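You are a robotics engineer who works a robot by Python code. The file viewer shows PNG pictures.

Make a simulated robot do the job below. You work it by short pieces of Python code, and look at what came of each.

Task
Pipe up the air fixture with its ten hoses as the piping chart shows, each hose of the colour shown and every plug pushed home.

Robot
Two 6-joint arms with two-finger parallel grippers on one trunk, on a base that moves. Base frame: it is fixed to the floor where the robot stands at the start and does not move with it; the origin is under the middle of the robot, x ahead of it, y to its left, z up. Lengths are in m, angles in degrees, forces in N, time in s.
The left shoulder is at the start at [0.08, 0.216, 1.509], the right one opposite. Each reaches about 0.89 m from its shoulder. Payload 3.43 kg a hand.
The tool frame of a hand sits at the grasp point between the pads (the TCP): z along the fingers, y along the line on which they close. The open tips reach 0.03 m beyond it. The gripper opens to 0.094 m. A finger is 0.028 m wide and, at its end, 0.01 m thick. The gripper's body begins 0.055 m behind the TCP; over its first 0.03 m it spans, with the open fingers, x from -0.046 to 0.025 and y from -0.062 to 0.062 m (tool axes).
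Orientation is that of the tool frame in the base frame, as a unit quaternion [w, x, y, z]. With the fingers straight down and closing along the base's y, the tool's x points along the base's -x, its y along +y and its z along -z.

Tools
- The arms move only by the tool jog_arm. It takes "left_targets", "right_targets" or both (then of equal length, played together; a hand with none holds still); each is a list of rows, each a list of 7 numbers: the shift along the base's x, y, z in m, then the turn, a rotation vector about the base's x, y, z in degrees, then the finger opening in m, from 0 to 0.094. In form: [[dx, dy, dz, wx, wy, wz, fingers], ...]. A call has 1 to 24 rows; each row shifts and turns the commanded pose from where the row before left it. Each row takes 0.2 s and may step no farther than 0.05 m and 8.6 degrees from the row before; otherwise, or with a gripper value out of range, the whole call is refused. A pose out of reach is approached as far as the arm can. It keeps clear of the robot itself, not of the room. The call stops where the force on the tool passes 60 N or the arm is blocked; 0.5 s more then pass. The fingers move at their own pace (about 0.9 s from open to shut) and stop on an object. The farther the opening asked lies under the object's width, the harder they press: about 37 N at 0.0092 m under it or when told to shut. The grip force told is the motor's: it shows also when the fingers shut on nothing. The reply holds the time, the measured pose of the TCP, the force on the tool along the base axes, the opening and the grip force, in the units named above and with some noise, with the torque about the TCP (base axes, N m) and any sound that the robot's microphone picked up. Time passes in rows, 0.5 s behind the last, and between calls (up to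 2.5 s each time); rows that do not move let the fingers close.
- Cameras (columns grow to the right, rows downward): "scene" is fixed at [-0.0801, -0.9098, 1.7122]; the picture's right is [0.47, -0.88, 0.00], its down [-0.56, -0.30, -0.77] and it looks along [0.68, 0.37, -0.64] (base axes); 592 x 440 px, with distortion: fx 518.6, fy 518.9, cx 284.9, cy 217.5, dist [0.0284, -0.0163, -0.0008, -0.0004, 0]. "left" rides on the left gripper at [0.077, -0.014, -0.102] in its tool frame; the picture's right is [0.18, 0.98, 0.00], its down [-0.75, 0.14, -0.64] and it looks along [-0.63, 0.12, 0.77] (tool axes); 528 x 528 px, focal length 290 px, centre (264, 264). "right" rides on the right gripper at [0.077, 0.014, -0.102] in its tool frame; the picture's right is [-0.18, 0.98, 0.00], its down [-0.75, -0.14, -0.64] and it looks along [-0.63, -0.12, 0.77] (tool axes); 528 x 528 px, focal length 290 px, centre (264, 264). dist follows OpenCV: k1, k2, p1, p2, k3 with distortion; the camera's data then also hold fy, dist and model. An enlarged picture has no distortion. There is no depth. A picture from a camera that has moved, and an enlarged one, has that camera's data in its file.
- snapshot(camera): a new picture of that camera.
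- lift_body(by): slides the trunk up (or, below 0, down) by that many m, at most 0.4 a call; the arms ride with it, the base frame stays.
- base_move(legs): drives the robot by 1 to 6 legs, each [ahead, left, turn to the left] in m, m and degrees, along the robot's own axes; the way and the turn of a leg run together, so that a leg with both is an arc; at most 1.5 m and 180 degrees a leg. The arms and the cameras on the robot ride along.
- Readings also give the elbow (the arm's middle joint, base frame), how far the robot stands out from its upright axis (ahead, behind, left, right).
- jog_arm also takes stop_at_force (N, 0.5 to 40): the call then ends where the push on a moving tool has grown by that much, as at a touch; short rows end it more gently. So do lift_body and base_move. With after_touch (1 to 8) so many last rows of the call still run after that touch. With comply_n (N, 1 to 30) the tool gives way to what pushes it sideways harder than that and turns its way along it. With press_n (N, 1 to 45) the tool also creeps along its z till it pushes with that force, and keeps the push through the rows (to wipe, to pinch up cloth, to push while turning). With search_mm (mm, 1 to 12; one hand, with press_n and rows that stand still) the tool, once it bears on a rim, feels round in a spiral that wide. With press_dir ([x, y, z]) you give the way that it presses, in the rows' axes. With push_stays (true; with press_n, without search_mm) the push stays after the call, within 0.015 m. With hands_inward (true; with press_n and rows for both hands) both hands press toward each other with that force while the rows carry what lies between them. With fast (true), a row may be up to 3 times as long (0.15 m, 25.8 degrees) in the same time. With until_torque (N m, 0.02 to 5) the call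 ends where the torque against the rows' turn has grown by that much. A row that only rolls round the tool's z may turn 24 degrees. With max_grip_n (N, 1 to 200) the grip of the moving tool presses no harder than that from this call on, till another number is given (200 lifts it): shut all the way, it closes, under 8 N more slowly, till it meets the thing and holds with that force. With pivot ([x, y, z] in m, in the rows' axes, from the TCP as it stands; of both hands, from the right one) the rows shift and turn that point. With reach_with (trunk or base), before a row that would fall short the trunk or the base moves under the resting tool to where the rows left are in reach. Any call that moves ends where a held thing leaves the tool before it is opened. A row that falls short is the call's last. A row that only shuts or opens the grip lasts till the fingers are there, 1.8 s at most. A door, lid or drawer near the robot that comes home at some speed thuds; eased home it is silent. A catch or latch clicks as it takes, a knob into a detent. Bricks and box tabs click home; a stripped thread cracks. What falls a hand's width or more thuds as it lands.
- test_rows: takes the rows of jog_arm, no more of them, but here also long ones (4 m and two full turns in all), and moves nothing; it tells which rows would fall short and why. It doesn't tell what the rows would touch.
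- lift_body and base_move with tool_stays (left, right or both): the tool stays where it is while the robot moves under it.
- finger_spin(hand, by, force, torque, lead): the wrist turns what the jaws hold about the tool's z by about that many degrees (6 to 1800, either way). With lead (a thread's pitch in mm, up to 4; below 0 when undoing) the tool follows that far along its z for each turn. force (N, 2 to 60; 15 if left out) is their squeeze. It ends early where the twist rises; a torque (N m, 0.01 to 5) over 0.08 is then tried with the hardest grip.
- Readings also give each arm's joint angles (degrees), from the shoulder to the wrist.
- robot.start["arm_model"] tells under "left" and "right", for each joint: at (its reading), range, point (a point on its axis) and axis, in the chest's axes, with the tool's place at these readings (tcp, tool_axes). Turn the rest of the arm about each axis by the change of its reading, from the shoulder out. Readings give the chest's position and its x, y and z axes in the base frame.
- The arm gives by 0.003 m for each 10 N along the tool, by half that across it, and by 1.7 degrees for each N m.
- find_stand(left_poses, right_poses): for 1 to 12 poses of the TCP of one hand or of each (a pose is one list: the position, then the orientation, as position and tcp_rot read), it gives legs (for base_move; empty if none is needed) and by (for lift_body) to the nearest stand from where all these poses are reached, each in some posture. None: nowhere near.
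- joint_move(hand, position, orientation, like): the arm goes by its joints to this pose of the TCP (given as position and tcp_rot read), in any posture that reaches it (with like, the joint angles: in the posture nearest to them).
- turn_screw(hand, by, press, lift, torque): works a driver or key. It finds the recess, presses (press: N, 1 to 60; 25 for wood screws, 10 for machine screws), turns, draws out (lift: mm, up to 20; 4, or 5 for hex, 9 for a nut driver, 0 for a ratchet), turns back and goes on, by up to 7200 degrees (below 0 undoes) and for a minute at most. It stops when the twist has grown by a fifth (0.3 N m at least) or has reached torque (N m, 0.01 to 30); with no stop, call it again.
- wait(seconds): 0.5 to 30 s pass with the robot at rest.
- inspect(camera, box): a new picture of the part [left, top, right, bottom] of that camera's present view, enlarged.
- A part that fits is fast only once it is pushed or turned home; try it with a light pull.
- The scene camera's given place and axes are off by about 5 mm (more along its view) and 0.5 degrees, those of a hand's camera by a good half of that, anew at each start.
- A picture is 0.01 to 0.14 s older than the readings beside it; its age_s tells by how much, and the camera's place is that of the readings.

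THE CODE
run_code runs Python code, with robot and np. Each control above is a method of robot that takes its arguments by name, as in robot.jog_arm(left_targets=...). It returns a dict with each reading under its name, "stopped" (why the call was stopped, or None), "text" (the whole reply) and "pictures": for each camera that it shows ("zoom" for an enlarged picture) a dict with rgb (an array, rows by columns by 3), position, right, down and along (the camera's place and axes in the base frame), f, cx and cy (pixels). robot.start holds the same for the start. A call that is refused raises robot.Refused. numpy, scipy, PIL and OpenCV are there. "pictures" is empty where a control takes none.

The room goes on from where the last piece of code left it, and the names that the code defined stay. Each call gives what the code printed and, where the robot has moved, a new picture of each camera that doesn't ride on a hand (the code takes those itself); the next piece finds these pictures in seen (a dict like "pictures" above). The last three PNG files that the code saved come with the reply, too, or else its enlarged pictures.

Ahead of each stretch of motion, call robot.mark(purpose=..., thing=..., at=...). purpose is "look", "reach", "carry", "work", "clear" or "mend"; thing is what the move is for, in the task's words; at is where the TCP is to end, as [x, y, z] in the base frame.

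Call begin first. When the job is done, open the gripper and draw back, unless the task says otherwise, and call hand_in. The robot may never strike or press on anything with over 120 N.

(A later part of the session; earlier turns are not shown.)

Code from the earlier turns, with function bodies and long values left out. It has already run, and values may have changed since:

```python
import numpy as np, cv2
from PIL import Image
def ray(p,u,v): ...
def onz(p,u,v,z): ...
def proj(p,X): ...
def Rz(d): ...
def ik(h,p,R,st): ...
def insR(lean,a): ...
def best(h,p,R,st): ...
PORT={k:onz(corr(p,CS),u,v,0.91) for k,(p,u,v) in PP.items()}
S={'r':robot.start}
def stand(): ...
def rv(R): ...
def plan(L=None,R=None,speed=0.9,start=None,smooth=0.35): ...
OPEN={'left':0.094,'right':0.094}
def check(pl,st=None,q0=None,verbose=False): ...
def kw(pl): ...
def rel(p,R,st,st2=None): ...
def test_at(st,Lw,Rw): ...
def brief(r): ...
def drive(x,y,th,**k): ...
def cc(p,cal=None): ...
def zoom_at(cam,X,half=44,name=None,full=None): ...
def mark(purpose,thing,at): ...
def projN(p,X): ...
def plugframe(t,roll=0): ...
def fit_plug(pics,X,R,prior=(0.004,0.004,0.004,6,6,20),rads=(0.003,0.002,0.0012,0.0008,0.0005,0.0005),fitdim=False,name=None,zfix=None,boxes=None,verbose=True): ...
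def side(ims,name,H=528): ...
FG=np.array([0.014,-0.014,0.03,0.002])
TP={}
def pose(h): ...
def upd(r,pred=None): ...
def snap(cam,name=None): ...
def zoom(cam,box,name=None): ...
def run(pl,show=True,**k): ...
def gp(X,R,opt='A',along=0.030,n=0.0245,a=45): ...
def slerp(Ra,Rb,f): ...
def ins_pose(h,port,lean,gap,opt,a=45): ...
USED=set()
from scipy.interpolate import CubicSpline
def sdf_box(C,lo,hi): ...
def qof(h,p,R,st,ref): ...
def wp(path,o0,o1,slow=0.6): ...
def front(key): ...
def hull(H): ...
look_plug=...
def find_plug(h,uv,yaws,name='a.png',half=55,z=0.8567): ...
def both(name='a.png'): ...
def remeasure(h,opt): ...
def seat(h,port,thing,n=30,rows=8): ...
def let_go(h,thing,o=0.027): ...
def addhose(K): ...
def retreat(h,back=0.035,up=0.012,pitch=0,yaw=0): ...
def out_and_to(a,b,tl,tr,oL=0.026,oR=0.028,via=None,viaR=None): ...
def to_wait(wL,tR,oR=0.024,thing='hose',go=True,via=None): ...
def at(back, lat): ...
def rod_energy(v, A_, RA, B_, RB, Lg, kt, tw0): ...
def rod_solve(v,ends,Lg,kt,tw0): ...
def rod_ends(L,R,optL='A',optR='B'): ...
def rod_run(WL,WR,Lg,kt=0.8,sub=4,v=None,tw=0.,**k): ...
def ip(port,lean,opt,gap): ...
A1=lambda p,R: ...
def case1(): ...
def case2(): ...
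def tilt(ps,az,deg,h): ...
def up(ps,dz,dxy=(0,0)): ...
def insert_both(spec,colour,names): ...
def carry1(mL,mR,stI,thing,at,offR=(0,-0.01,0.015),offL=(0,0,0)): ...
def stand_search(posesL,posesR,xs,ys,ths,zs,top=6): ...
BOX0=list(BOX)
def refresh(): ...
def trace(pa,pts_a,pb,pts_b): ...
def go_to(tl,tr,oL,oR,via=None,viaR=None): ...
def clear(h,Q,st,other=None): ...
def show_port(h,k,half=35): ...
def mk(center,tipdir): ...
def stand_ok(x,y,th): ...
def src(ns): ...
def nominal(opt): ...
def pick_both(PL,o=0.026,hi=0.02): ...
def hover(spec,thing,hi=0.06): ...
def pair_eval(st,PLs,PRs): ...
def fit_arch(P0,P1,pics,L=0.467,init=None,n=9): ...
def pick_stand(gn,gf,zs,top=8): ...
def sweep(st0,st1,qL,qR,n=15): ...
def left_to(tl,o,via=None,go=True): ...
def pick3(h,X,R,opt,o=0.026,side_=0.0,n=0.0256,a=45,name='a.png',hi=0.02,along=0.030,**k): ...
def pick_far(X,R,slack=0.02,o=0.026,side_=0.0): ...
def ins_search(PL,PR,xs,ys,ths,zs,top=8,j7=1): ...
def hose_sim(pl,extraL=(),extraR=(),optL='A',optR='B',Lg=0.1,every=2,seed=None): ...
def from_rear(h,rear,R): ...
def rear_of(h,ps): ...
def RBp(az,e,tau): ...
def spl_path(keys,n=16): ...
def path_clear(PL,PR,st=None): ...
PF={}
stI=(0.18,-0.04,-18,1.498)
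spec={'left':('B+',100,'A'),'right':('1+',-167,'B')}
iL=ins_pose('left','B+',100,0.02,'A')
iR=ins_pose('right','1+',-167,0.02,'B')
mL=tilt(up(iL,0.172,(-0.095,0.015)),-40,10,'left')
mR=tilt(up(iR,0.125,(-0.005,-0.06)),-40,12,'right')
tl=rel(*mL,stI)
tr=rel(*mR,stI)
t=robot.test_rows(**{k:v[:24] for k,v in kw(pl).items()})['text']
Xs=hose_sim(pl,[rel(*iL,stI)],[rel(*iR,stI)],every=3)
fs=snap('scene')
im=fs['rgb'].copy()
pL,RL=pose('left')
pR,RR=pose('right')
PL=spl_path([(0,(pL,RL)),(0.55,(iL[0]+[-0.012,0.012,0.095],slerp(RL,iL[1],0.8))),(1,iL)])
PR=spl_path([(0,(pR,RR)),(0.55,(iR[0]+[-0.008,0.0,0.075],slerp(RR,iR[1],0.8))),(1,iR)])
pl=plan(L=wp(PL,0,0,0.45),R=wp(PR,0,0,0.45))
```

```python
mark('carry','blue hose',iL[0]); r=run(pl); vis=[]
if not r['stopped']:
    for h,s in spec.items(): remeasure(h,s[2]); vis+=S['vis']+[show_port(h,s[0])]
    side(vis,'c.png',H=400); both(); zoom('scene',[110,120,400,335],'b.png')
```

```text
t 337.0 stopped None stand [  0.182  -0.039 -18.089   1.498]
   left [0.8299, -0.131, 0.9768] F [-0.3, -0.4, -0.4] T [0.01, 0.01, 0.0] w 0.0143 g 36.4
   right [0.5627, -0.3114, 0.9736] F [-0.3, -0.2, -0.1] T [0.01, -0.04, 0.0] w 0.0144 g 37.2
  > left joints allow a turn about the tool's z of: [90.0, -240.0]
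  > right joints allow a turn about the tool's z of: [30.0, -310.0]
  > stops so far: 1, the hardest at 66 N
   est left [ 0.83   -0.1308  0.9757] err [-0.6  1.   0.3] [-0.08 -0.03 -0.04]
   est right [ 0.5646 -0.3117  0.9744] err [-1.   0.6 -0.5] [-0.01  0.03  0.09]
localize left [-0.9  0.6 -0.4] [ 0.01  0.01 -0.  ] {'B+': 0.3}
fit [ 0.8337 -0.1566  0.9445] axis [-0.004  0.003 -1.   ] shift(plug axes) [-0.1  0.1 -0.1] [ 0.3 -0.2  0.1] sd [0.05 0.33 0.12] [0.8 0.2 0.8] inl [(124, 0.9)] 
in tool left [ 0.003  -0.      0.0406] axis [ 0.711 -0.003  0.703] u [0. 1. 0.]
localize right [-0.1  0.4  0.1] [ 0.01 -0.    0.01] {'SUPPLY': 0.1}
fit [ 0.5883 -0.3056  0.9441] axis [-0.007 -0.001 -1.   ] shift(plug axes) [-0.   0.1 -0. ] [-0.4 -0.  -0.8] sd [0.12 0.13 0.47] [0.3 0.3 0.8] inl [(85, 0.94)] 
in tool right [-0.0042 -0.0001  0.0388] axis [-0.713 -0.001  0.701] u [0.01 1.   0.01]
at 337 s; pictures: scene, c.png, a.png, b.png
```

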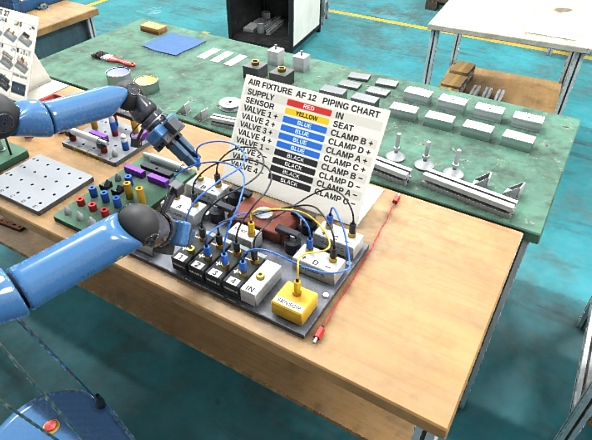

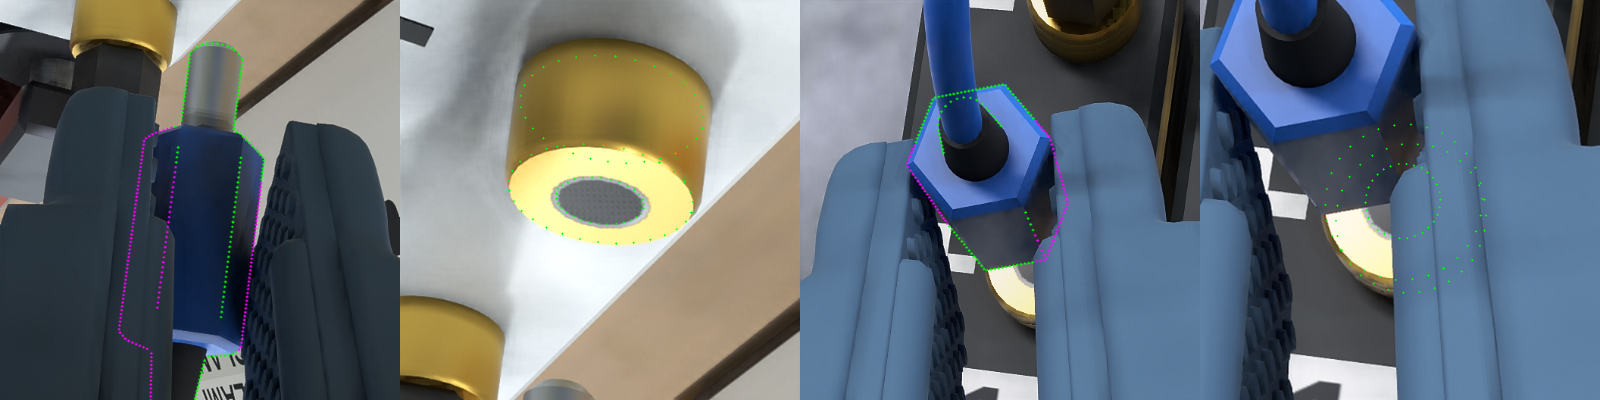

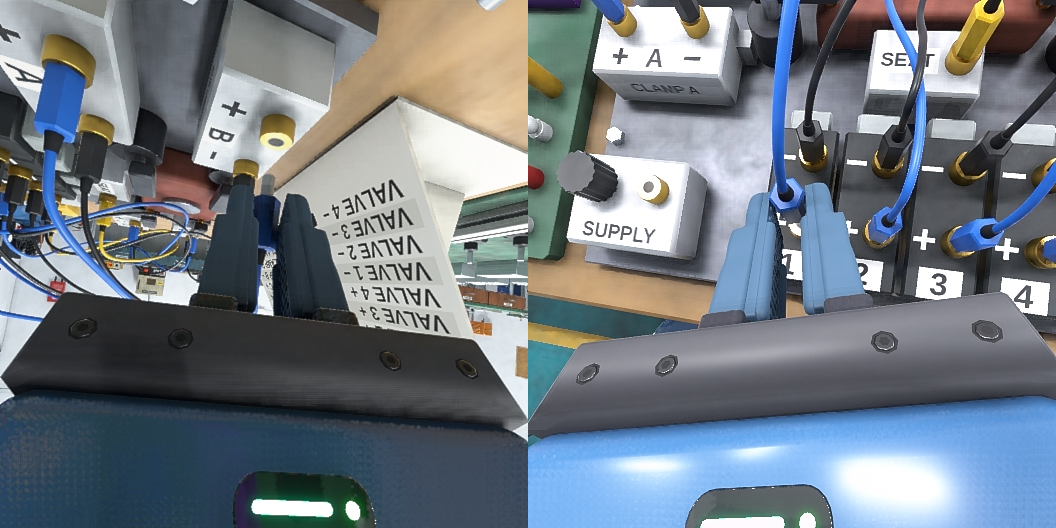

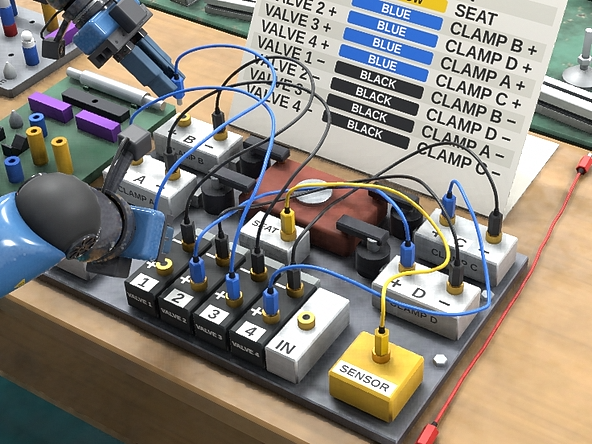

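```python
ok=insert_both(spec,'blue',{'left':'CLAMP B +','right':'VALVE 1 +'}); print(ok,USED); both(); pa=zoom('scene',[110,120,400,335],'b.png')
```

```text
t 338.2 stopped None stand [  0.181  -0.039 -18.089   1.498]
   left [0.831, -0.1318, 0.9588] F [0.5, 0.4, -0.1] T [0.02, -0.01, -0.06] w 0.0143 g 36.7
   right [0.5656, -0.3114, 0.9575] F [-0.2, 0.4, 0.8] T [0.02, 0.01, 0.01] w 0.0144 g 37.4
  > left joints allow a turn about the tool's z of: [90.0, -250.0]
  > right joints allow a turn about the tool's z of: [30.0, -310.0]
  > stops so far: 1, the hardest at 66 N
   est left [ 0.8306 -0.1315  0.9573] err [0. 0. 0.] [ 0.04  0.1  -0.01]
   est right [ 0.5657 -0.312   0.9571] err [0.2 0.3 0.4] [-0.05 -0.01  0.04]
left no ports seen
tip err [-0.  0.  2.]
t 340.0 stopped None stand [  0.175  -0.039 -18.096   1.498]
   left [0.8317, -0.1318, 0.941] F [-6.0, 0.4, 29.3] T [-0.73, 0.03, -0.16] w 0.0144 g 36.7
   right [0.5624, -0.3108, 0.9582] F [0.1, -0.3, -0.1] T [0.01, -0.02, 0.02] w 0.0144 g 37.0
  > left joints allow a turn about the tool's z of: [80.0, -250.0]
  > heard: snap
  > stops so far: 1, the hardest at 66 N
front-port [ 1.1 -1.5 -1.1] SNAP
t 341.1 stopped None stand [  0.181  -0.038 -18.078   1.499]
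   left [0.8295, -0.1291, 0.9367] F [0.5, 0.7, 0.1] T [-0.01, -0.01, 0.02] w 0.0277 g 0.1
   right [0.566, -0.312, 0.9579] F [-0.4, 0.1, 0.2] T [-0.04, 0.0, -0.01] w 0.0144 g 37.4
  > left joints allow a turn about the tool's z of: [90.0, -250.0]
  > stops so far: 1, the hardest at 66 N
localize right [-1.   0.1 -0.1] [-0.    0.01  0.02] {'SUPPLY': 0.2}
tip err [0.1 0.6 3.5]
t 343.6 stopped None stand [  0.176  -0.037 -18.089   1.5  ]
   left [0.8274, -0.1287, 0.9395] F [-0.5, -0.8, 0.4] T [0.0, 0.0, -0.02] w 0.0277 g 0.1
   right [0.5646, -0.3119, 0.9394] F [-3.6, 2.5, 30.3] T [0.23, -0.57, 0.07] w 0.0145 g 37.1
  > right joints allow a turn about the tool's z of: [30.0, -300.0]
  > heard: snap
  > stops so far: 1, the hardest at 66 N
front-port [ 1.6  0.7 -1.6] SNAP
t 344.7 stopped None stand [  0.181  -0.039 -18.096   1.498]
   left [0.8291, -0.1307, 0.9382] F [-0.5, -0.5, 0.7] T [0.01, 0.0, 0.0] w 0.0277 g 0.1
   right [0.5626, -0.312, 0.9369] F [-0.2, -0.3, 0.0] T [0.0, 0.05, 0.01] w 0.0275 g 0.1
  > right joints allow a turn about the tool's z of: [30.0, -310.0]
  > stops so far: 1, the hardest at 66 N
True {'2+', 'C-', '2-', 'A+', '4+', 'D-', 'C+', 'SEAT', '1-', '3+', 'A-', 'B+', '1+', 'D+', 'B-', 'SENSOR', '4-', '3-'}
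at 345 s; pictures: scene, a.png, b.png
```

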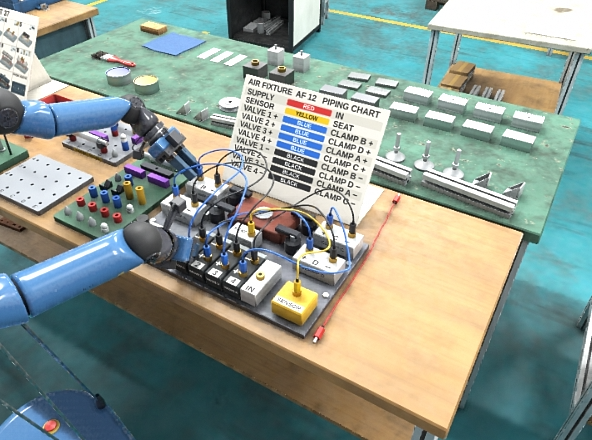

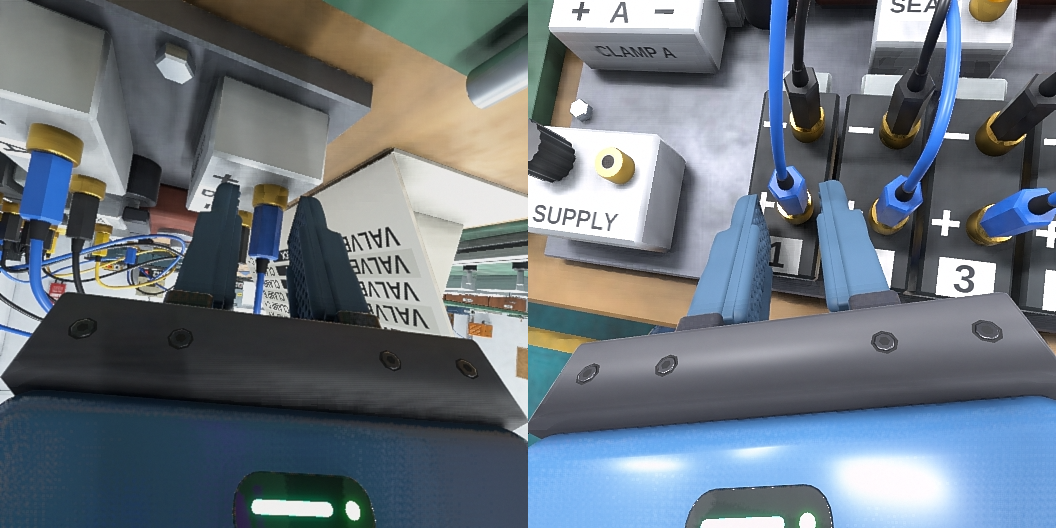

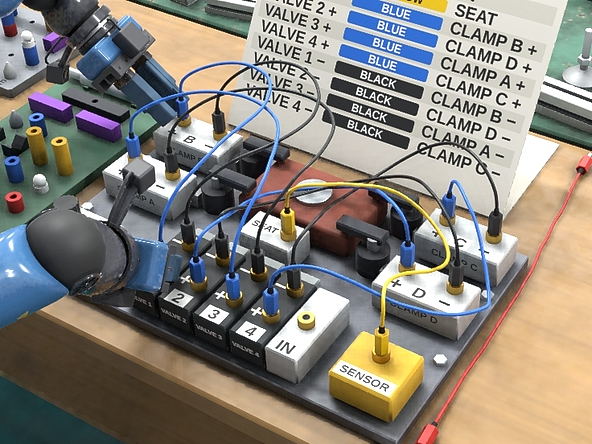

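```python
f=snap('left'); P_,R_=pose('left')
for uv in((64,293),(476,340),(2,378),(527,420)):
    o_,d_=ray(cc(f),*uv); o_=R_.T@(o_-P_); d_=R_.T@d_; print(uv,(o_+d_*(0.025-o_[0])/d_[0]).round(4),(o_+d_*(-0.055-o_[2])/d_[2]).round(4))
C6=fit_arch(PORT['B+'],PORT['1+'],[(pa,[(181,88),(192,70),(220,62),(250,66),(268,82),(266,105),(245,135),(215,160),(187,187),(168,215),(161,240)])],init=[[0.835,-0.158,0.948],[0.84,-0.18,1.01],[0.82,-0.26,1.06],[0.75,-0.32,1.07],[0.67,-0.325,1.04],[0.605,-0.31,0.99],[0.589,-0.306,0.948]])
addhose(C6[::17]); refresh()
pk=zoom('right',[0,100,150,250],'a.png'); pk2=zoom('scene',[280,280,360,340],'b.png'); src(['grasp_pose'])
```

```text
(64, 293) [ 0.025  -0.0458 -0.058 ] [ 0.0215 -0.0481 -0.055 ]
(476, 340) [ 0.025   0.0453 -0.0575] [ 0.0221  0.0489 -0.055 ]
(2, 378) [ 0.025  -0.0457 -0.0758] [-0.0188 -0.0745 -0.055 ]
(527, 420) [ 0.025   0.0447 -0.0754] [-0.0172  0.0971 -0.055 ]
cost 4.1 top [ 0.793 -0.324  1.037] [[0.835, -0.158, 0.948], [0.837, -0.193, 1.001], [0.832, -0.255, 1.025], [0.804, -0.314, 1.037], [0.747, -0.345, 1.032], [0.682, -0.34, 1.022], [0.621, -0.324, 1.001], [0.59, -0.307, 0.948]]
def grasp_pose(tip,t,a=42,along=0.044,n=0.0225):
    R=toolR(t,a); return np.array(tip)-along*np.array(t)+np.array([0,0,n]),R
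at 345 s; pictures: a.png, b.png
```

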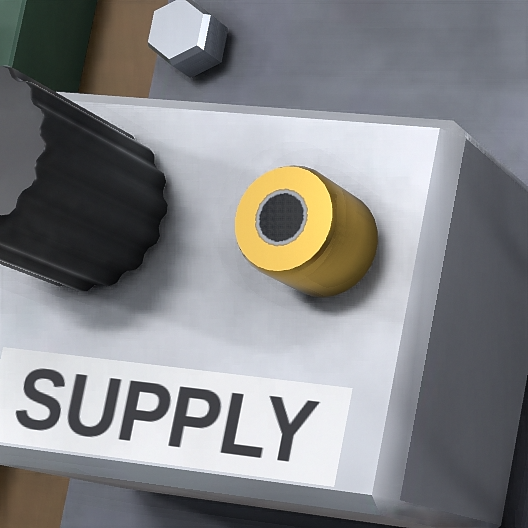

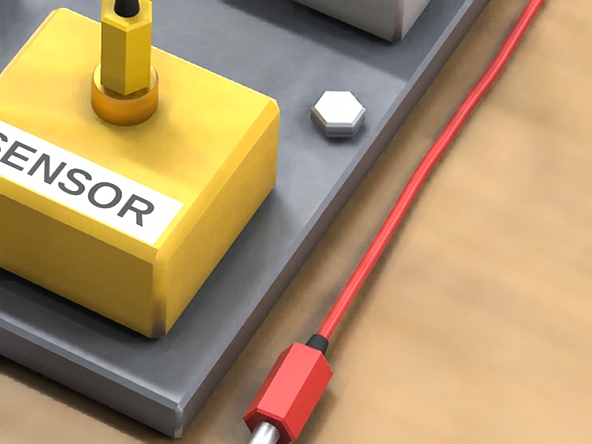

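```python
c=cc(pk); print('port',onz(c,283,218,0.9122).round(4),PORT['SUPPLY'].round(4))
for z in(0.900,0.902,0.904): print(z,'port base',onz(c,326,245,z).round(4))
zb=0.902; print('knob base rim',[onz(c,*uv,zb).round(4).tolist() for uv in((166,200),(150,255),(90,291),(152,152))])
for z in(0.916,0.92,0.924): print(z,'knob top rim',[onz(c,*uv,z).round(4).tolist() for uv in((45,150),(20,207),(15,72))])
c=cc(pk2); print('plate bottom',[onz(c,*uv,0.85).round(4).tolist() for uv in((181,437),(300,272),(400,130),(488,10))])
for z in(0.860,0.862,0.865): print(z,'plate top corner',onz(c,180,406,z).round(4),'sensor base',onz(c,165,335,z).round(4),onz(c,276,180,z).round(4))
for z in(0.9,0.902): print('sensor top',onz(c,163,255,z).round(4),onz(c,279,105,z).round(4))
print('red hose',[onz(c,*uv,0.852).round(4).tolist() for uv in((335,315),(420,175),(490,75),(535,5))])
ps=zoom_at('scene',front('redn')[0],half=37); Xn,Rn=fit_plug([ps],*front('redn'),prior=(0.004,0.004,0.004,1,6,10),zfix=0.8567,name='b.png')
pz=zoom('scene',[225,200,385,319],'a.png')
```

```text
port [ 0.6085 -0.1973  0.9122] [ 0.607  -0.1975  0.9122]
0.9 port base [ 0.609  -0.1952  0.9   ]
0.902 port base [ 0.6082 -0.1969  0.902 ]
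0.904 port base [ 0.6074 -0.1987  0.904 ]
knob base rim [[0.6152, -0.1643, 0.902], [0.6051, -0.1628, 0.902], [0.598, -0.1518, 0.902], [0.624, -0.1599, 0.902]]
0.916 knob top rim [[0.617, -0.1551, 0.916], [0.6071, -0.1521, 0.916], [0.6303, -0.1468, 0.916]]
0.92 knob top rim [[0.615, -0.1601, 0.92], [0.6054, -0.1572, 0.92], [0.628, -0.152, 0.92]]
0.924 knob top rim [[0.613, -0.1651, 0.924], [0.6037, -0.1623, 0.924], [0.6257, -0.1572, 0.924]]
plate bottom [[0.5276, -0.6286, 0.85], [0.596, -0.6326, 0.85], [0.6594, -0.6357, 0.85], [0.7175, -0.6394, 0.85]]
0.86 plate top corner [ 0.5298 -0.6269  0.86  ] sensor base [ 0.5498 -0.6122  0.86  ] [ 0.616 -0.615  0.86 ]
0.862 plate top corner [ 0.5284 -0.6276  0.862 ] sensor base [ 0.5484 -0.6129  0.862 ] [ 0.6144 -0.6157  0.862 ]
0.865 plate top corner [ 0.5262 -0.6285  0.865 ] sensor base [ 0.5461 -0.6139  0.865 ] [ 0.6119 -0.6167  0.865 ]
sensor top [ 0.5446 -0.6133  0.9   ] [ 0.609  -0.6175  0.9   ]
sensor top [ 0.543 -0.614  0.902] [ 0.6073 -0.6182  0.902 ]
red hose [[0.585, -0.6486, 0.852], [0.6444, -0.6487, 0.852], [0.6909, -0.6512, 0.852], [0.7244, -0.652, 0.852]]
fit [ 0.5387 -0.6509  0.8567] axis [-1.    -0.016  0.002] shift(plug axes) [ 0.   0.  -2.9] [-0.  -0.   0.3] sd [0.2  0.05 0.41] [0.9 0.8 2.8] inl [(78, 0.71)]
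at 345 s; pictures: b.png, a.png
```

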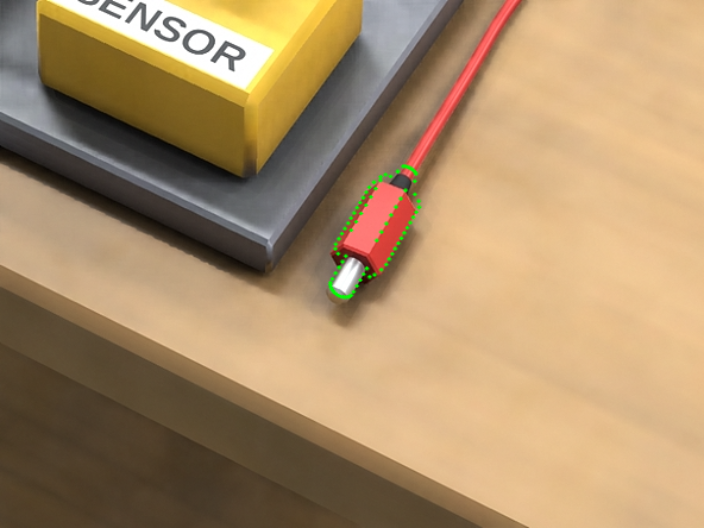

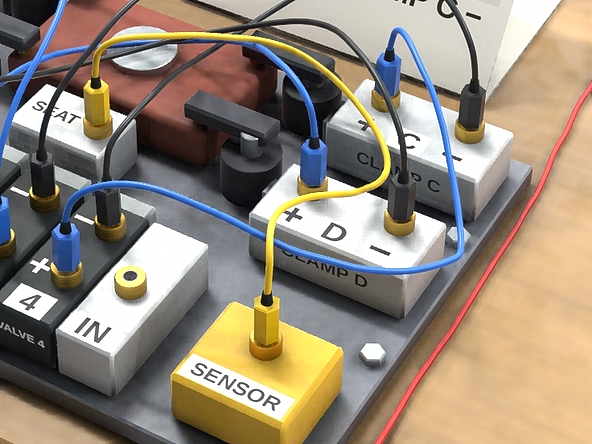

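```python
BOX0[1]=([0.53,-0.63,0.85],[0.87,-0.12,0.865]); BOX0+= [([0.545,-0.618,0.85],[0.87,-0.125,0.913]),([0.596,-0.165,0.9],[0.626,-0.135,0.926])]; refresh()
Xn,Rn=front('redn'); Xf,Rf=PF['redf']
A60=dict(a=60,n=0.0281,along=0.027)
gn=gp(Xn+[0,-0.0375,0],plugframe([-1,0,0]),'A',**A60); gf=gp(Xf+[-0.015,-0.015,0],plugframe([1,0.1,0]),'B',n=0.0256)
o=pick_stand(gn,gf,[stand()[3]],top=10)
def wait_opt(st,gf,farrear,Hl,R_pick,span=0.43,n=4000,seed=0,top=6,ytarget=-0.70):
    rs=np.random.RandomState(seed); qs=[[k for k in ik('right',*p,st) if k[0][5]<0][0][0] for p in(gf,up(gf,0.07))]; sp=[clear('right',q[None],st)[-1] for q in qs]; sp=(np.concatenate([s[0] for s in sp],1),np.concatenate([s[1] for s in sp])); out=[]
    for i in range(n):
        y=rs.uniform(-0.76,-0.6); z=rs.uniform(0.95,1.08); x=farrear[0]-np.sqrt(span**2-(y-farrear[1])**2-(z-farrear[2])**2); ln=rs.uniform(80,170); f_=rs.uniform(0.3,1)
        R=slerp(R_pick,insR(ln,60),f_); p=np.array([x,y,z])-R@(Hl[0]-0.0355*Hl[1][:,2]); s=[k for k in ik('left',p,R,st) if k[0][5]<0 and abs(k[0][0])<100]
        if not s or s[0][1]<7: continue
        c=clear('left',s[0][0][None],st,sp); m=min(c[2].min(),c[3].min()+0.01,c[4].min(),c[5].min()-0.02)
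        out.append((min(m,0.035)-0.2*abs(y-ytarget),p,R,ln,f_,(x,y,z),c[2].min(),c[3].min(),c[4].min(),c[5].min(),s[0][0]))
    out.sort(key=lambda t:-t[0])
    for o in out[:top]: print(round(o[0],3),'tcp',o[1].round(3),'lean %.0f f %.2f'%o[3:5],'rear',np.round(o[5],3),'hard %.3f soft %.3f trunk %.3f oth %.3f'%o[6:10],o[10].round(),'rear dir',(-o[2]@Hl[1][:,2]).round(2))
    return out
ax=gn[1].T@np.array([-1.,0,0]); Hl=(gn[1].T@(Xn+[0,-0.0375,0]-gn[0]),np.stack([np.array([0,1.,0]),np.cross(ax,[0,1.,0]),ax],1)); print(Hl)
for st in [o[0][1],(0.35,-0.55,-2,1.498),(0.34,-0.56,0,1.48)]:
    print(st,best('left',*gn,st),best('right',*gf,st),ik('left',*gn,st)[0][0].round()); w=wait_opt(st,gf,Xf-0.0355*Rf[:,2],Hl,gn[1],n=2500,top=4)
```

```text
11.6 [ 0.36  -0.54  -6.     1.498] [18. 12. 13.] -54
11.0 [ 0.35  -0.54  -4.     1.498] [18. 12. 12.] -54
10.9 [ 0.35  -0.55  -4.     1.498] [18. 11. 11.] -54
10.3 [ 0.36  -0.52  -8.     1.498] [20. 14. 10.] -54
10.2 [ 0.34  -0.54  -2.     1.498] [18. 12. 11.] -55
9.9 [ 0.36  -0.51  -8.     1.498] [21. 14. 11.] -55
9.7 [ 0.34  -0.55  -2.     1.498] [18. 11. 10.] -54
9.7 [ 0.33  -0.56   2.     1.498] [17. 11. 12.] -55
9.6 [ 0.36  -0.53  -6.     1.498] [19. 13. 14.] -55
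9.3 [ 0.36  -0.53  -8.     1.498] [19. 13.  9.] -53
(array([0.00933269, 0.        , 0.03783531]), array([[ 0.       , -0.5      ,  0.8660254],
       [ 1.       ,  0.       ,  0.       ],
       [ 0.       ,  0.8660254,  0.5      ]]))
(np.float64(0.3600000000000001), np.float64(-0.5399999999999999), np.int64(-6), 1.4976) 18.472031232537063 13.021428272813814 [-54.  10.   0.  71.  26. -97.  60.]
0.034 tcp [ 0.618 -0.677  0.994] lean 110 f 0.82 rear [ 0.633 -0.702  0.995] hard 0.056 soft 0.033 trunk 0.051 oth 0.055 [-58. -20.   0. 115.   3. -50.   8.] rear dir [ 0.26 -0.15  0.95]
0.033 tcp [ 0.609 -0.674  0.972] lean 91 f 0.58 rear [ 0.623 -0.698  0.963] hard 0.053 soft 0.025 trunk 0.048 oth 0.053 [-53. -12.   0. 111.  15. -74.   8.] rear dir [ 0.56 -0.32  0.76]
0.033 tcp [ 0.617 -0.671  0.984] lean 89 f 0.70 rear [ 0.628 -0.698  0.98 ] hard 0.060 soft 0.023 trunk 0.088 oth 0.061 [-48. -16.   0. 113.  22. -66. -10.] rear dir [ 0.4  -0.28  0.87]
0.033 tcp [ 0.615 -0.686  0.976] lean 97 f 0.72 rear [ 0.628 -0.712  0.973] hard 0.052 soft 0.031 trunk 0.040 oth 0.057 [-54. -15.   0. 111.  15. -60.  -1.] rear dir [ 0.38 -0.24  0.89]
(0.35, -0.55, -2, 1.498) 17.764745090231315 15.048464349034877 [-55.  12.   0.  69.  25. -97.  56.]
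0.035 tcp [ 0.618 -0.677  0.994] lean 110 f 0.82 rear [ 0.633 -0.702  0.995] hard 0.056 soft 0.033 trunk 0.050 oth 0.056 [-57. -19.   0. 114.   8. -51.   1.] rear dir [ 0.26 -0.15  0.95]
0.034 tcp [ 0.609 -0.674  0.972] lean 91 f 0.58 rear [ 0.623 -0.698  0.963] hard 0.053 soft 0.025 trunk 0.052 oth 0.055 [-52. -10.   0. 110.  17. -75.   4.] rear dir [ 0.56 -0.32  0.76]
0.033 tcp [ 0.617 -0.671  0.984] lean 89 f 0.70 rear [ 0.628 -0.698  0.98 ] hard 0.060 soft 0.023 trunk 0.086 oth 0.062 [-48. -14.   0. 112.  24. -68. -14.] rear dir [ 0.4  -0.28  0.87]
0.033 tcp [ 0.615 -0.686  0.976] lean 97 f 0.72 rear [ 0.628 -0.712  0.973] hard 0.052 soft 0.031 trunk 0.044 oth 0.058 [-53. -14.   0. 110.  18. -61.  -6.] rear dir [ 0.38 -0.24  0.89]
(0.34, -0.56, 0, 1.48) 13.660170311933001 21.376839941622407 [ -54.   12.    0.   72.   25. -101.   56.]
0.032 tcp [ 0.617 -0.671  0.984] lean 89 f 0.70 rear [ 0.628 -0.698  0.98 ] hard 0.060 soft 0.023 trunk 0.081 oth 0.053 [-46. -12.   0. 114.  26. -73. -16.] rear dir [ 0.4  -0.28  0.87]
0.031 tcp [ 0.613 -0.67   0.971] lean 95 f 0.74 rear [ 0.624 -0.697  0.969] hard 0.046 soft 0.022 trunk 0.085 oth 0.064 [-48. -15.   0. 113.  23. -64. -16.] rear dir [ 0.35 -0.24  0.9 ]
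0.03 tcp [ 0.627 -0.66   1.021] lean 121 f 0.95 rear [ 0.643 -0.684  1.028] hard 0.057 soft 0.038 trunk 0.079 oth 0.054 [-56. -24.   0. 121.   3. -42.  -0.] rear dir [ 0.07 -0.04  1.  ]
0.03 tcp [ 0.621 -0.651  1.006] lean 122 f 0.97 rear [ 0.637 -0.675  1.013] hard 0.048 soft 0.037 trunk 0.080 oth 0.073 [-56. -26.   0. 119.   3. -35.  -2.] rear dir [ 0.04 -0.02  1.  ]
at 345 s; pictures: none, as the robot has not moved
```

```python
stP=(0.355,-0.54,-4.5,1.498)
a=retreat('left',0.045,0.012); b=retreat('right',0.045,0.015)
park=(np.array([0.87,-0.97,1.05]),Rz(-20)@gf[1])
mL=rel(np.array([0.725,-0.455,1.14]),Rz(8)@a[1],stP); mR=rel(*park,stP); print(mL[0],mR[0])
pl=out_and_to(a,b,mL,mR,oL=0.05,oR=0.034,viaR=[(0.22,(0.515,-0.35,1.06),0.01),(0.6,(0.535,-0.47,1.085),0.015)])
print(sweep(stand(),stP,qof('left',*mL,stand(),np.array([10,-10,0,136,48,-108,-56])),qof('right',*mR,stand(),np.array([31,1,0,97,8,-54,-11]))))
```

```text
[ 0.56031295 -0.04296017  1.1396    ] [ 0.58018533 -0.57761435  1.0496    ]
right clear: hard 0.067 soft 0.017 trunk 0.030 other 1.000 mid [[0.52, -0.34, 1.05], [0.52, -0.39, 1.08], [0.53, -0.44, 1.09], [0.54, -0.49, 1.08], [0.56, -0.54, 1.07]]
left clear: hard 0.045 soft 0.020 trunk 0.039 other 0.296 mid [[0.78, -0.09, 1.0], [0.74, -0.08, 1.03], [0.7, -0.07, 1.06], [0.65, -0.06, 1.08], [0.61, -0.05, 1.11]]
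left 22 rows; margins [25, 34, 41, 40, 37, 36, 34, 32, 30, 28, 27, 25, 24, 22, 21, 19, 18, 16, 15, 14, 12, 11, 9] max jump 9 end q [   8.  -15.    0.  138.   45. -104.  -56.]
right 22 rows; margins [36, 36, 32, 27, 23, 20, 18, 16, 16, 16, 17, 18, 20, 21, 23, 25, 28, 30, 33, 35, 37, 39, 41] max jump 9 end q [ 25.   1.   0. 106.  12. -64. -16.]
arm gap [0.32, 0.34, 0.36, 0.36, 0.37, 0.37, 0.37, 0.37, 0.38, 0.38, 0.39, 0.4, 0.41, 0.42, 0.43, 0.43, 0.44, 0.44, 0.44, 0.43, 0.43, 0.42, 0.42]
every row is in reach
[[ 0.829 -0.13   0.938  0.563 -0.312  0.938]
 [ 0.82  -0.102  0.977  0.535 -0.32   0.985]
 [ 0.798 -0.093  0.996  0.523 -0.333  1.026]
 [ 0.772 -0.087  1.011  0.516 -0.352  1.058]
 [ 0.745 -0.082  1.027  0.517 -0.38   1.075]
 [ 0.718 -0.076  1.044  0.523 -0.415  1.083]
 [ 0.69  -0.07   1.06   0.53  -0.45   1.085]
 [ 0.661 -0.064  1.078  0.539 -0.483  1.082]
 [ 0.633 -0.058  1.095  0.55  -0.512  1.074]
 [ 0.604 -0.052  1.113  0.562 -0.539  1.065]
 [ 0.579 -0.047  1.128  0.573 -0.561  1.056]
 [ 0.56  -0.043  1.14   0.58  -0.578  1.05 ]]
[0.161 0.04  0.07  0.046]
at 345 s; pictures: scene
```

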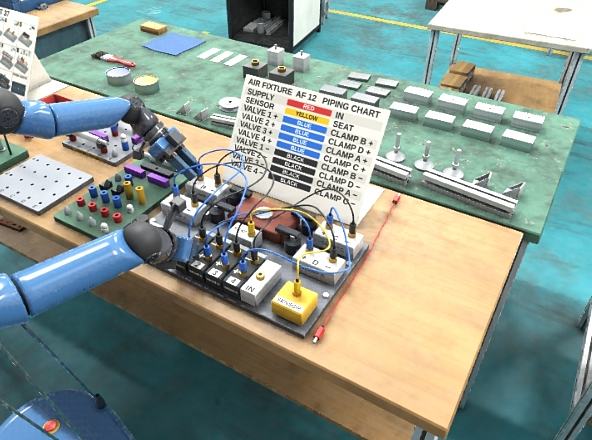

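```python
mark('clear','blue hose',mL[0]); r=run(pl); v1=snap('right'); zoom('scene',[110,120,400,335],'c.png')
if not r['stopped'] and max(np.abs(r['left_contact_force']).max(),np.abs(r['right_contact_force']).max())<3:
    mark('reach','red hose',gn[0]); r=drive(*stP[:3]); v2=snap('left'); side([v1['rgb'],v2['rgb']],'a.png')
```

```text
t 349.8 stopped None stand [  0.181  -0.038 -18.089   1.498]
   left [0.5597, -0.0417, 1.1402] F [-0.7, 0.3, 0.0] T [-0.02, 0.02, 0.02] w 0.0493 g 0.0
   right [0.5787, -0.5777, 1.0503] F [-0.8, 0.5, 0.1] T [-0.01, 0.03, -0.04] w 0.0334 g 0.1
  > left joints allow a turn about the tool's z of: [110.0, -220.0]
  > right joints allow a turn about the tool's z of: [180.0, -150.0]
  > stops so far: 1, the hardest at 66 N
   est left [ 0.56   -0.0424  1.1398] err [-0.3  0.6  0.2] [ 0.   -0.25  0.27]
   est right [ 0.5793 -0.5775  1.0498] err [-0.8  0.1  0.2] [ 0.04 -0.13  0.12]
t 352.8 stopped None stand [ 0.356 -0.545 -4.571  1.498]
   left [0.7282, -0.4578, 1.1407] F [0.6, 1.0, -0.3] T [0.0, 0.0, 0.0] w 0.0493 g 0.0
   right [0.8695, -0.9745, 1.0475] F [-0.2, 0.1, 0.6] T [0.02, 0.02, -0.01] w 0.0334 g 0.1
  > stops so far: 1, the hardest at 66 N
at 353 s; pictures: scene, c.png, a.png
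```

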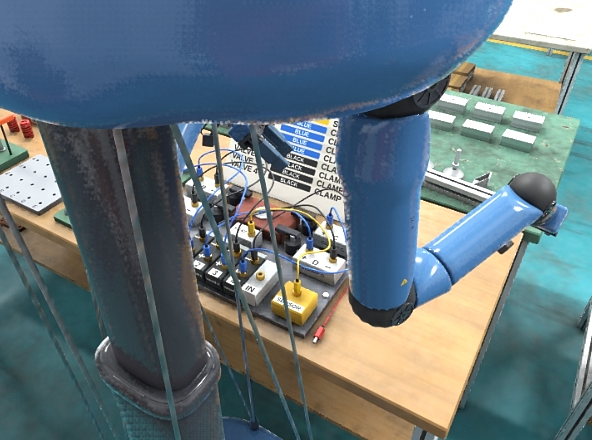

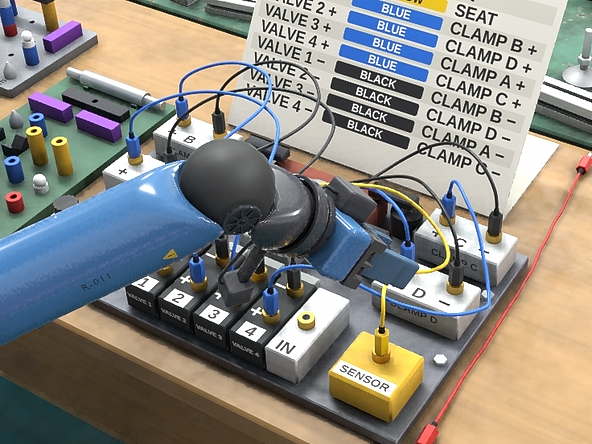

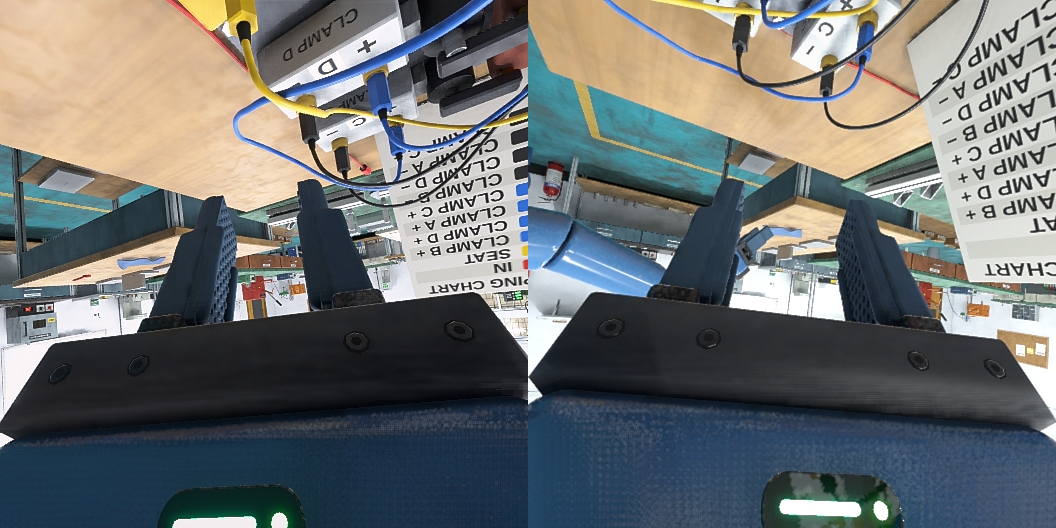

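```python
Bz=[(68,205),(80,190),(110,184),(150,194),(200,212),(260,238),(320,259),(380,270),(430,268),(458,258),(461,225),(452,160),(435,95),(415,48),(398,31)]
loop=trace(v1,[(490,0),(420,42),(360,70),(300,90),(262,101),(238,118),(238,137),(270,150),(310,168),(350,185)],pz,Bz)
print('via left'); loop2=trace(v2,[(610-528,3),(650-528,27),(700-528,58),(750-528,83),(800-528,99)],pz,Bz)
```

```text
(490, 0) [ 0.5116 -0.5052  1.0454] 0.0
(420, 42) [ 0.5761 -0.5112  1.0013] 0.0
(360, 70) [ 0.5814 -0.5296  0.9961] 0.0
(300, 90) [ 0.7624 -0.6279  0.8551] 0.0
(262, 101) [ 0.6818 -0.6297  0.9067] 0.0
(238, 118) [ 0.6421 -0.6282  0.9401] 0.0
(238, 137) [ 0.5741 -0.5797  1.0016] 0.0
(270, 150) [ 0.5566 -0.5549  1.0232] 0.0001
(310, 168) [ 0.5395 -0.5353  1.0412] 0.0
(350, 185) [ 0.5268 -0.5235  1.052 ] 0.0
via left
(82, 3) [ 0.6147 -0.5983  0.9586] 0.0001
(122, 27) [ 0.6394 -0.6266  0.9415] 0.0002
(172, 58) [ 0.6843 -0.654   0.9291] 0.0
(222, 83) [ 0.7336 -0.6269  0.9524] 0.0002
(272, 99) [ 0.7753 -0.5894  0.9747] 0.0001
at 353 s; pictures: none, as the robot has not moved
```

```python
LOOP=np.array([[0.582,-0.45,0.948],[0.5873,-0.4585,0.972],[0.5914,-0.484,0.983],[0.5947,-0.52,0.982],[0.598,-0.555,0.9756],[0.611,-0.596,0.961],[0.636,-0.627,0.944],[0.66,-0.647,0.934],[0.682,-0.654,0.93],[0.7336,-0.627,0.9524],[0.7753,-0.589,0.9747],[0.805,-0.56,0.975],[0.815,-0.549,0.948]])
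im=v1['rgb'].copy()
for u,v in projN(cc(v1),LOOP): cv2.circle(im,(int(u),int(v)),2,(255,0,0),-1)
Image.fromarray(cv2.resize(im[:260,180:528],None,fx=2.5,fy=2.5,interpolation=cv2.INTER_CUBIC)).save('b.png')
LP=CubicSpline(np.linspace(0,1,len(LOOP)),LOOP)(np.linspace(0,1,120))
def hand_dist(ps,o,Pts):
    q=(Pts-ps[0])@ps[1]; w=o/2; d=[]
    for lo,hi in(([-0.046,-0.046,-0.13],[0.025,0.046,-0.055]),([-0.014,w,-0.06],[0.02,w+0.016,0.003]),([-0.014,w,0.003],[0.014,w+0.01,0.03]),([-0.014,-w-0.016,-0.06],[0.02,-w,0.03])):
        d.append(sdf_box(q,np.array(lo),np.array(hi)).min())
    return np.round(d,4)
for a_ in(45,60,65):
    g=gp(Xn+[0,-0.0375,0],plugframe([-1,0,0]),'A',a=a_,n={45:0.0256,60:0.0281,65:0.028}[a_],along={45:0.03,60:0.027,65:0.025}[a_]); print(a_,hand_dist(g,0.094,LP),hand_dist(up(g,0.03),0.094,LP))
tl=up(gn,0.04,(0,-0.004)); pl=left_to(tl,0.094,via=[(0.6,np.array([0.62,-0.65,1.045]),0.01),(0.82,np.array([0.575,-0.69,0.975]),0.008)])
print([hand_dist(p[:2],p[2],LP).min() for p in pl['left'][1]])
```

```text
45 [-0.0093  0.0313  0.0941  0.097 ] [0.0002 0.0122 0.0734 0.0969]
60 [0.0046 0.0301 0.0921 0.1031] [0.0138 0.0224 0.0701 0.107 ]
65 [0.0103 0.0325 0.0921 0.1068] [0.018  0.0275 0.0705 0.1113]
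left clear: hard 0.050 soft 0.015 trunk 0.020 other 0.063 mid [[0.7, -0.51, 1.12], [0.68, -0.57, 1.09], [0.64, -0.62, 1.06], [0.6, -0.67, 1.02], [0.57, -0.69, 0.96]]
left 13 rows; margins [9, 8, 9, 10, 10, 8, 7, 6, 7, 8, 10, 11, 11, 11] max jump 13 end q [ -55.   10.    0.   79.   26. -104.   62.]
every row is in reach
[[0.727, -0.458, 1.14], [0.704, -0.511, 1.118], [0.675, -0.567, 1.094], [0.641, -0.622, 1.064], [0.604, -0.666, 1.021], [0.575, -0.689, 0.971], [0.564, -0.693, 0.936]]
[np.float64(0.1564), np.float64(0.14), np.float64(0.1262), np.float64(0.1152), np.float64(0.1053), np.float64(0.0975), np.float64(0.0724), np.float64(0.0465), np.float64(0.0313), np.float64(0.0308), np.float64(0.0316), np.float64(0.0328), np.float64(0.028), np.float64(0.02)]
at 353 s; pictures: scene, b.png
```

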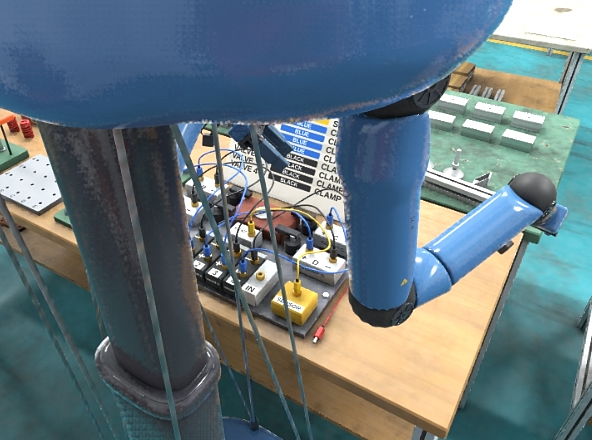

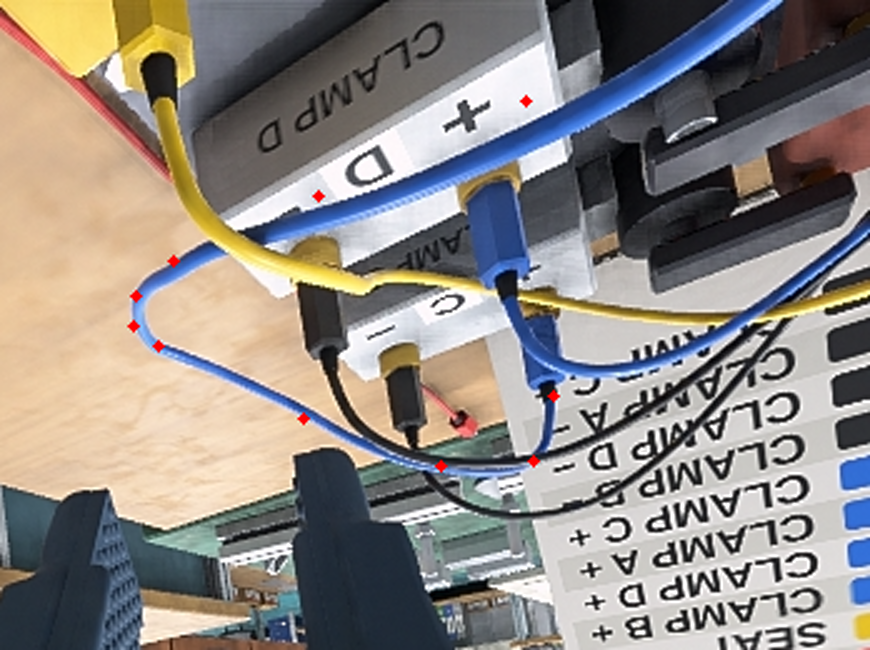

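```python
r=run(pl); both('a.png')
if not r['stopped']:
    Xn,Rn=look_plug('left',Xn,Rn,name='b.png',half=60); pg=zoom_at('left',Xn+[0.012,0.015,0],half=70,name='c.png')
```

```text
t 355.7 stopped None stand [ 0.356 -0.541 -4.589  1.498]
   left [0.5619, -0.6891, 0.9262] F [-1.0, 0.0, -0.6] T [0.02, 0.01, 0.02] w 0.0919 g 0.1
   right [0.8676, -0.9719, 1.0485] F [0.6, 0.7, -0.1] T [-0.03, 0.03, -0.04] w 0.0334 g 0.0
  > left joints allow a turn about the tool's z of: [230.0, -110.0]
  > stops so far: 1, the hardest at 66 N
   est left [ 0.5611 -0.6894  0.9251] err [-1.8  3.   0.3] [ 0.09 -0.12 -0.17]
fit [ 0.5366 -0.6509  0.8567] axis [-1.    -0.019  0.004] shift(plug axes) [ 0.  -0.  -0.7] [-0.1  0.2 -0.1] sd [0.05 0.05 0.11] [0.5 0.2 0.7] inl [(197, 0.88)]
at 356 s; pictures: scene, a.png, b.png, c.png
```

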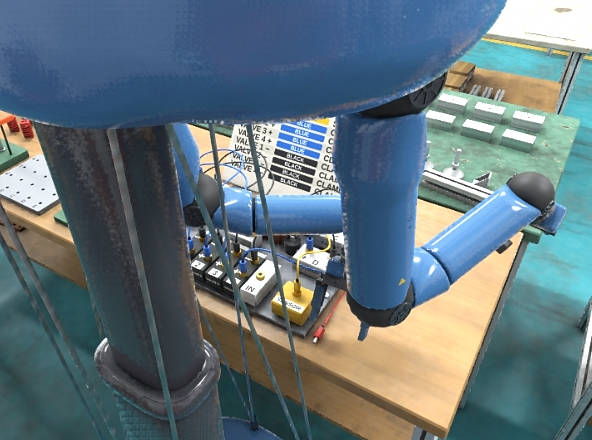

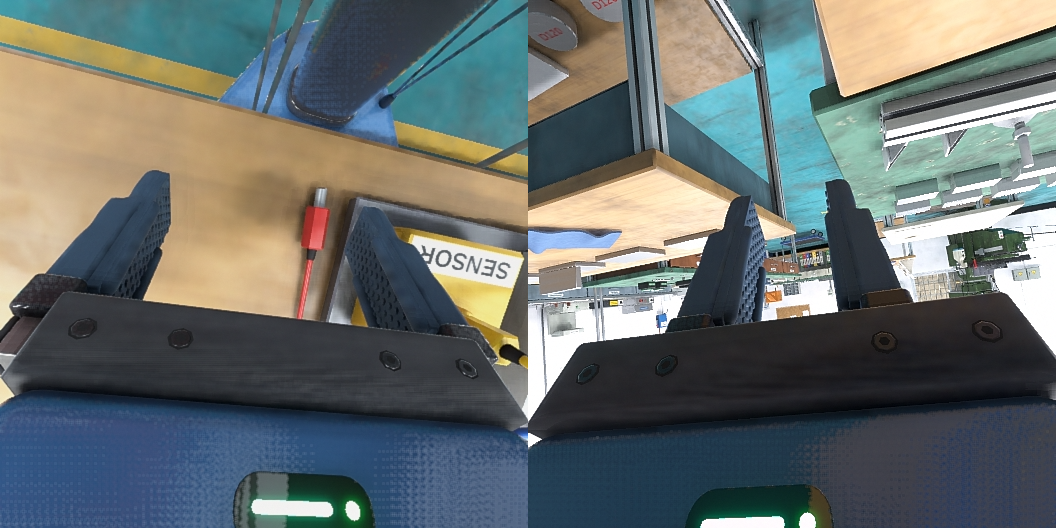

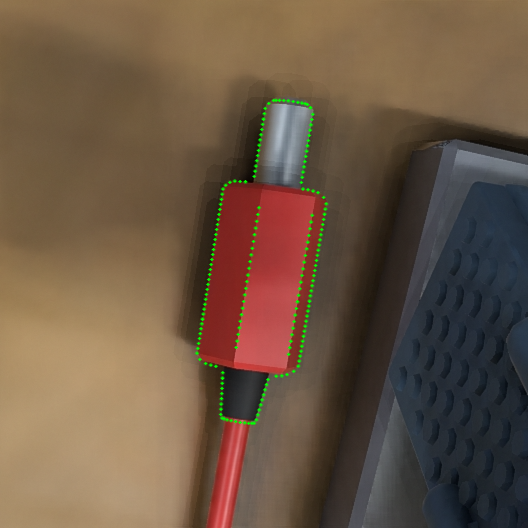

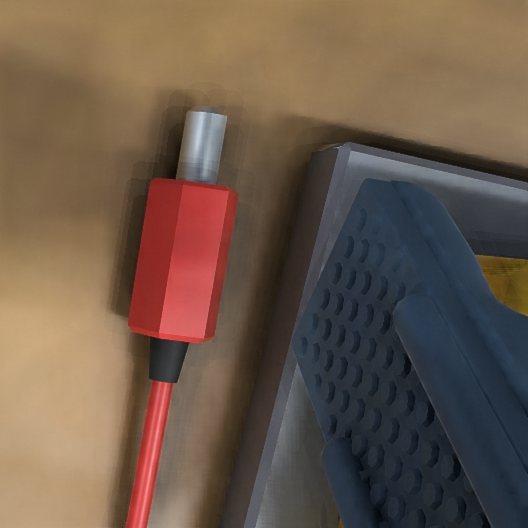

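```python
c=cc(pg); print('bottom',[onz(c,*uv,0.85).round(4).tolist() for uv in((312,157),(262,362),(219,525))]); 
for z in(0.860,0.862): print(z,'side top',[onz(c,*uv,z).round(4).tolist() for uv in((338,152),(272,420),(245,525))],'flat',[onz(c,*uv,z).round(4).tolist() for uv in((352,155),(283,420),(256,525))])
P_,R_=pose('left'); 
for uv in((294,342),(363,182)):
    o_,d_=ray(c,*uv); o_=R_.T@(o_-P_); d_=R_.T@d_; print('finger corner in tool',(o_+d_*(0.03-o_[2])/d_[2]).round(4))
print(FG, S['r']['left_width'], Xn)
```

```text
bottom [[0.5283, -0.6285, 0.85], [0.5665, -0.6303, 0.85], [0.5987, -0.6324, 0.85]]
0.86 side top [[0.5277, -0.628, 0.86], [0.5756, -0.6301, 0.86], [0.5954, -0.6312, 0.86]] flat [[0.5278, -0.6254, 0.86], [0.5753, -0.6281, 0.86], [0.5952, -0.6291, 0.86]]
0.862 side top [[0.5279, -0.6288, 0.862], [0.5753, -0.6309, 0.862], [0.5949, -0.632, 0.862]] flat [[0.528, -0.6262, 0.862], [0.575, -0.6289, 0.862], [0.5947, -0.63, 0.862]]
finger corner in tool [-0.0144  0.0475  0.03  ]
finger corner in tool [0.0123 0.047  0.03  ]
[ 0.01323542 -0.01487007  0.02933175  0.0008707 ] 0.0919 [ 0.53657167 -0.65086916  0.85669614]
at 356 s; pictures: none, as the robot has not moved
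```

```python
g,Rg=gp(np.array([Xn[0],-0.6886,0.8567]),plugframe([-1,0,0]),'A',**A60); mark('reach','red hose',g)
pl=plan(L=[(g+[0,0,0.018],Rg,0.094),(g,Rg,0.094,0.3)],smooth=0.1); r=run(pl,stop_at_force=6); v=snap('left','c.png')
if not r['stopped'] and abs(r['left_contact_force'][2])<4:
    b_={x:pose(x)+(0.1,) for x in TP}
    r=upd(robot.jog_arm(left_targets=[[0,0,0,0,0,0,float(o)] for o in np.linspace(0.094,0.023,8)[1:]]),b_); OPEN['left']=0.023; brief(r)
    X0=np.array([Xn[0],pose('left')[0][1]+0.004,0.8567]); f=snap('left','b.png'); X1,R1=find_plug('left',proj(cc(f),X0+[0.0137,0,0]),[170,180,190],name='a.png')
```

```text
t 357.7 stopped None stand [ 0.355 -0.541 -4.589  1.498]
   left [0.5635, -0.6877, 0.8844] F [-0.5, -0.2, 0.3] T [0.0, 0.03, 0.03] w 0.0919 g 0.1
   right [0.8674, -0.9717, 1.0486] F [0.2, 0.4, -0.5] T [0.02, -0.03, 0.0] w 0.0334 g 0.1
  > left joints allow a turn about the tool's z of: [230.0, -110.0]
  > stops so far: 1, the hardest at 66 N
   est left [ 0.5634 -0.6882  0.8844] err [-0.2  0.4 -0.4] [ 0.03 -0.06 -0.07]
t 361.2 stopped None stand [ 0.355 -0.541 -4.589  1.498]
   left [0.5634, -0.6874, 0.8842] F [-0.2, 0.1, 0.0] T [0.01, 0.0, -0.01] w 0.023 g 0.0
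   right [0.8673, -0.9716, 1.0487] F [0.6, -0.2, -0.4] T [0.01, 0.05, -0.02] w 0.0334 g 0.0
  > left joints allow a turn about the tool's z of: [230.0, -110.0]
  > stops so far: 1, the hardest at 66 N
[(13.5, -177.5), (13.1, -177.1), (13.0, -177.2)]
fit [ 0.5379 -0.6849  0.8567] axis [-0.998 -0.05   0.031] shift(plug axes) [-0.1 -0.   0. ] [-1.7  0.3  1.4] sd [0.07 0.05 0.09] [1.7 0.4 1.3] inl [(134, 0.43)]
at 361 s; pictures: scene, c.png, b.png, a.png
```

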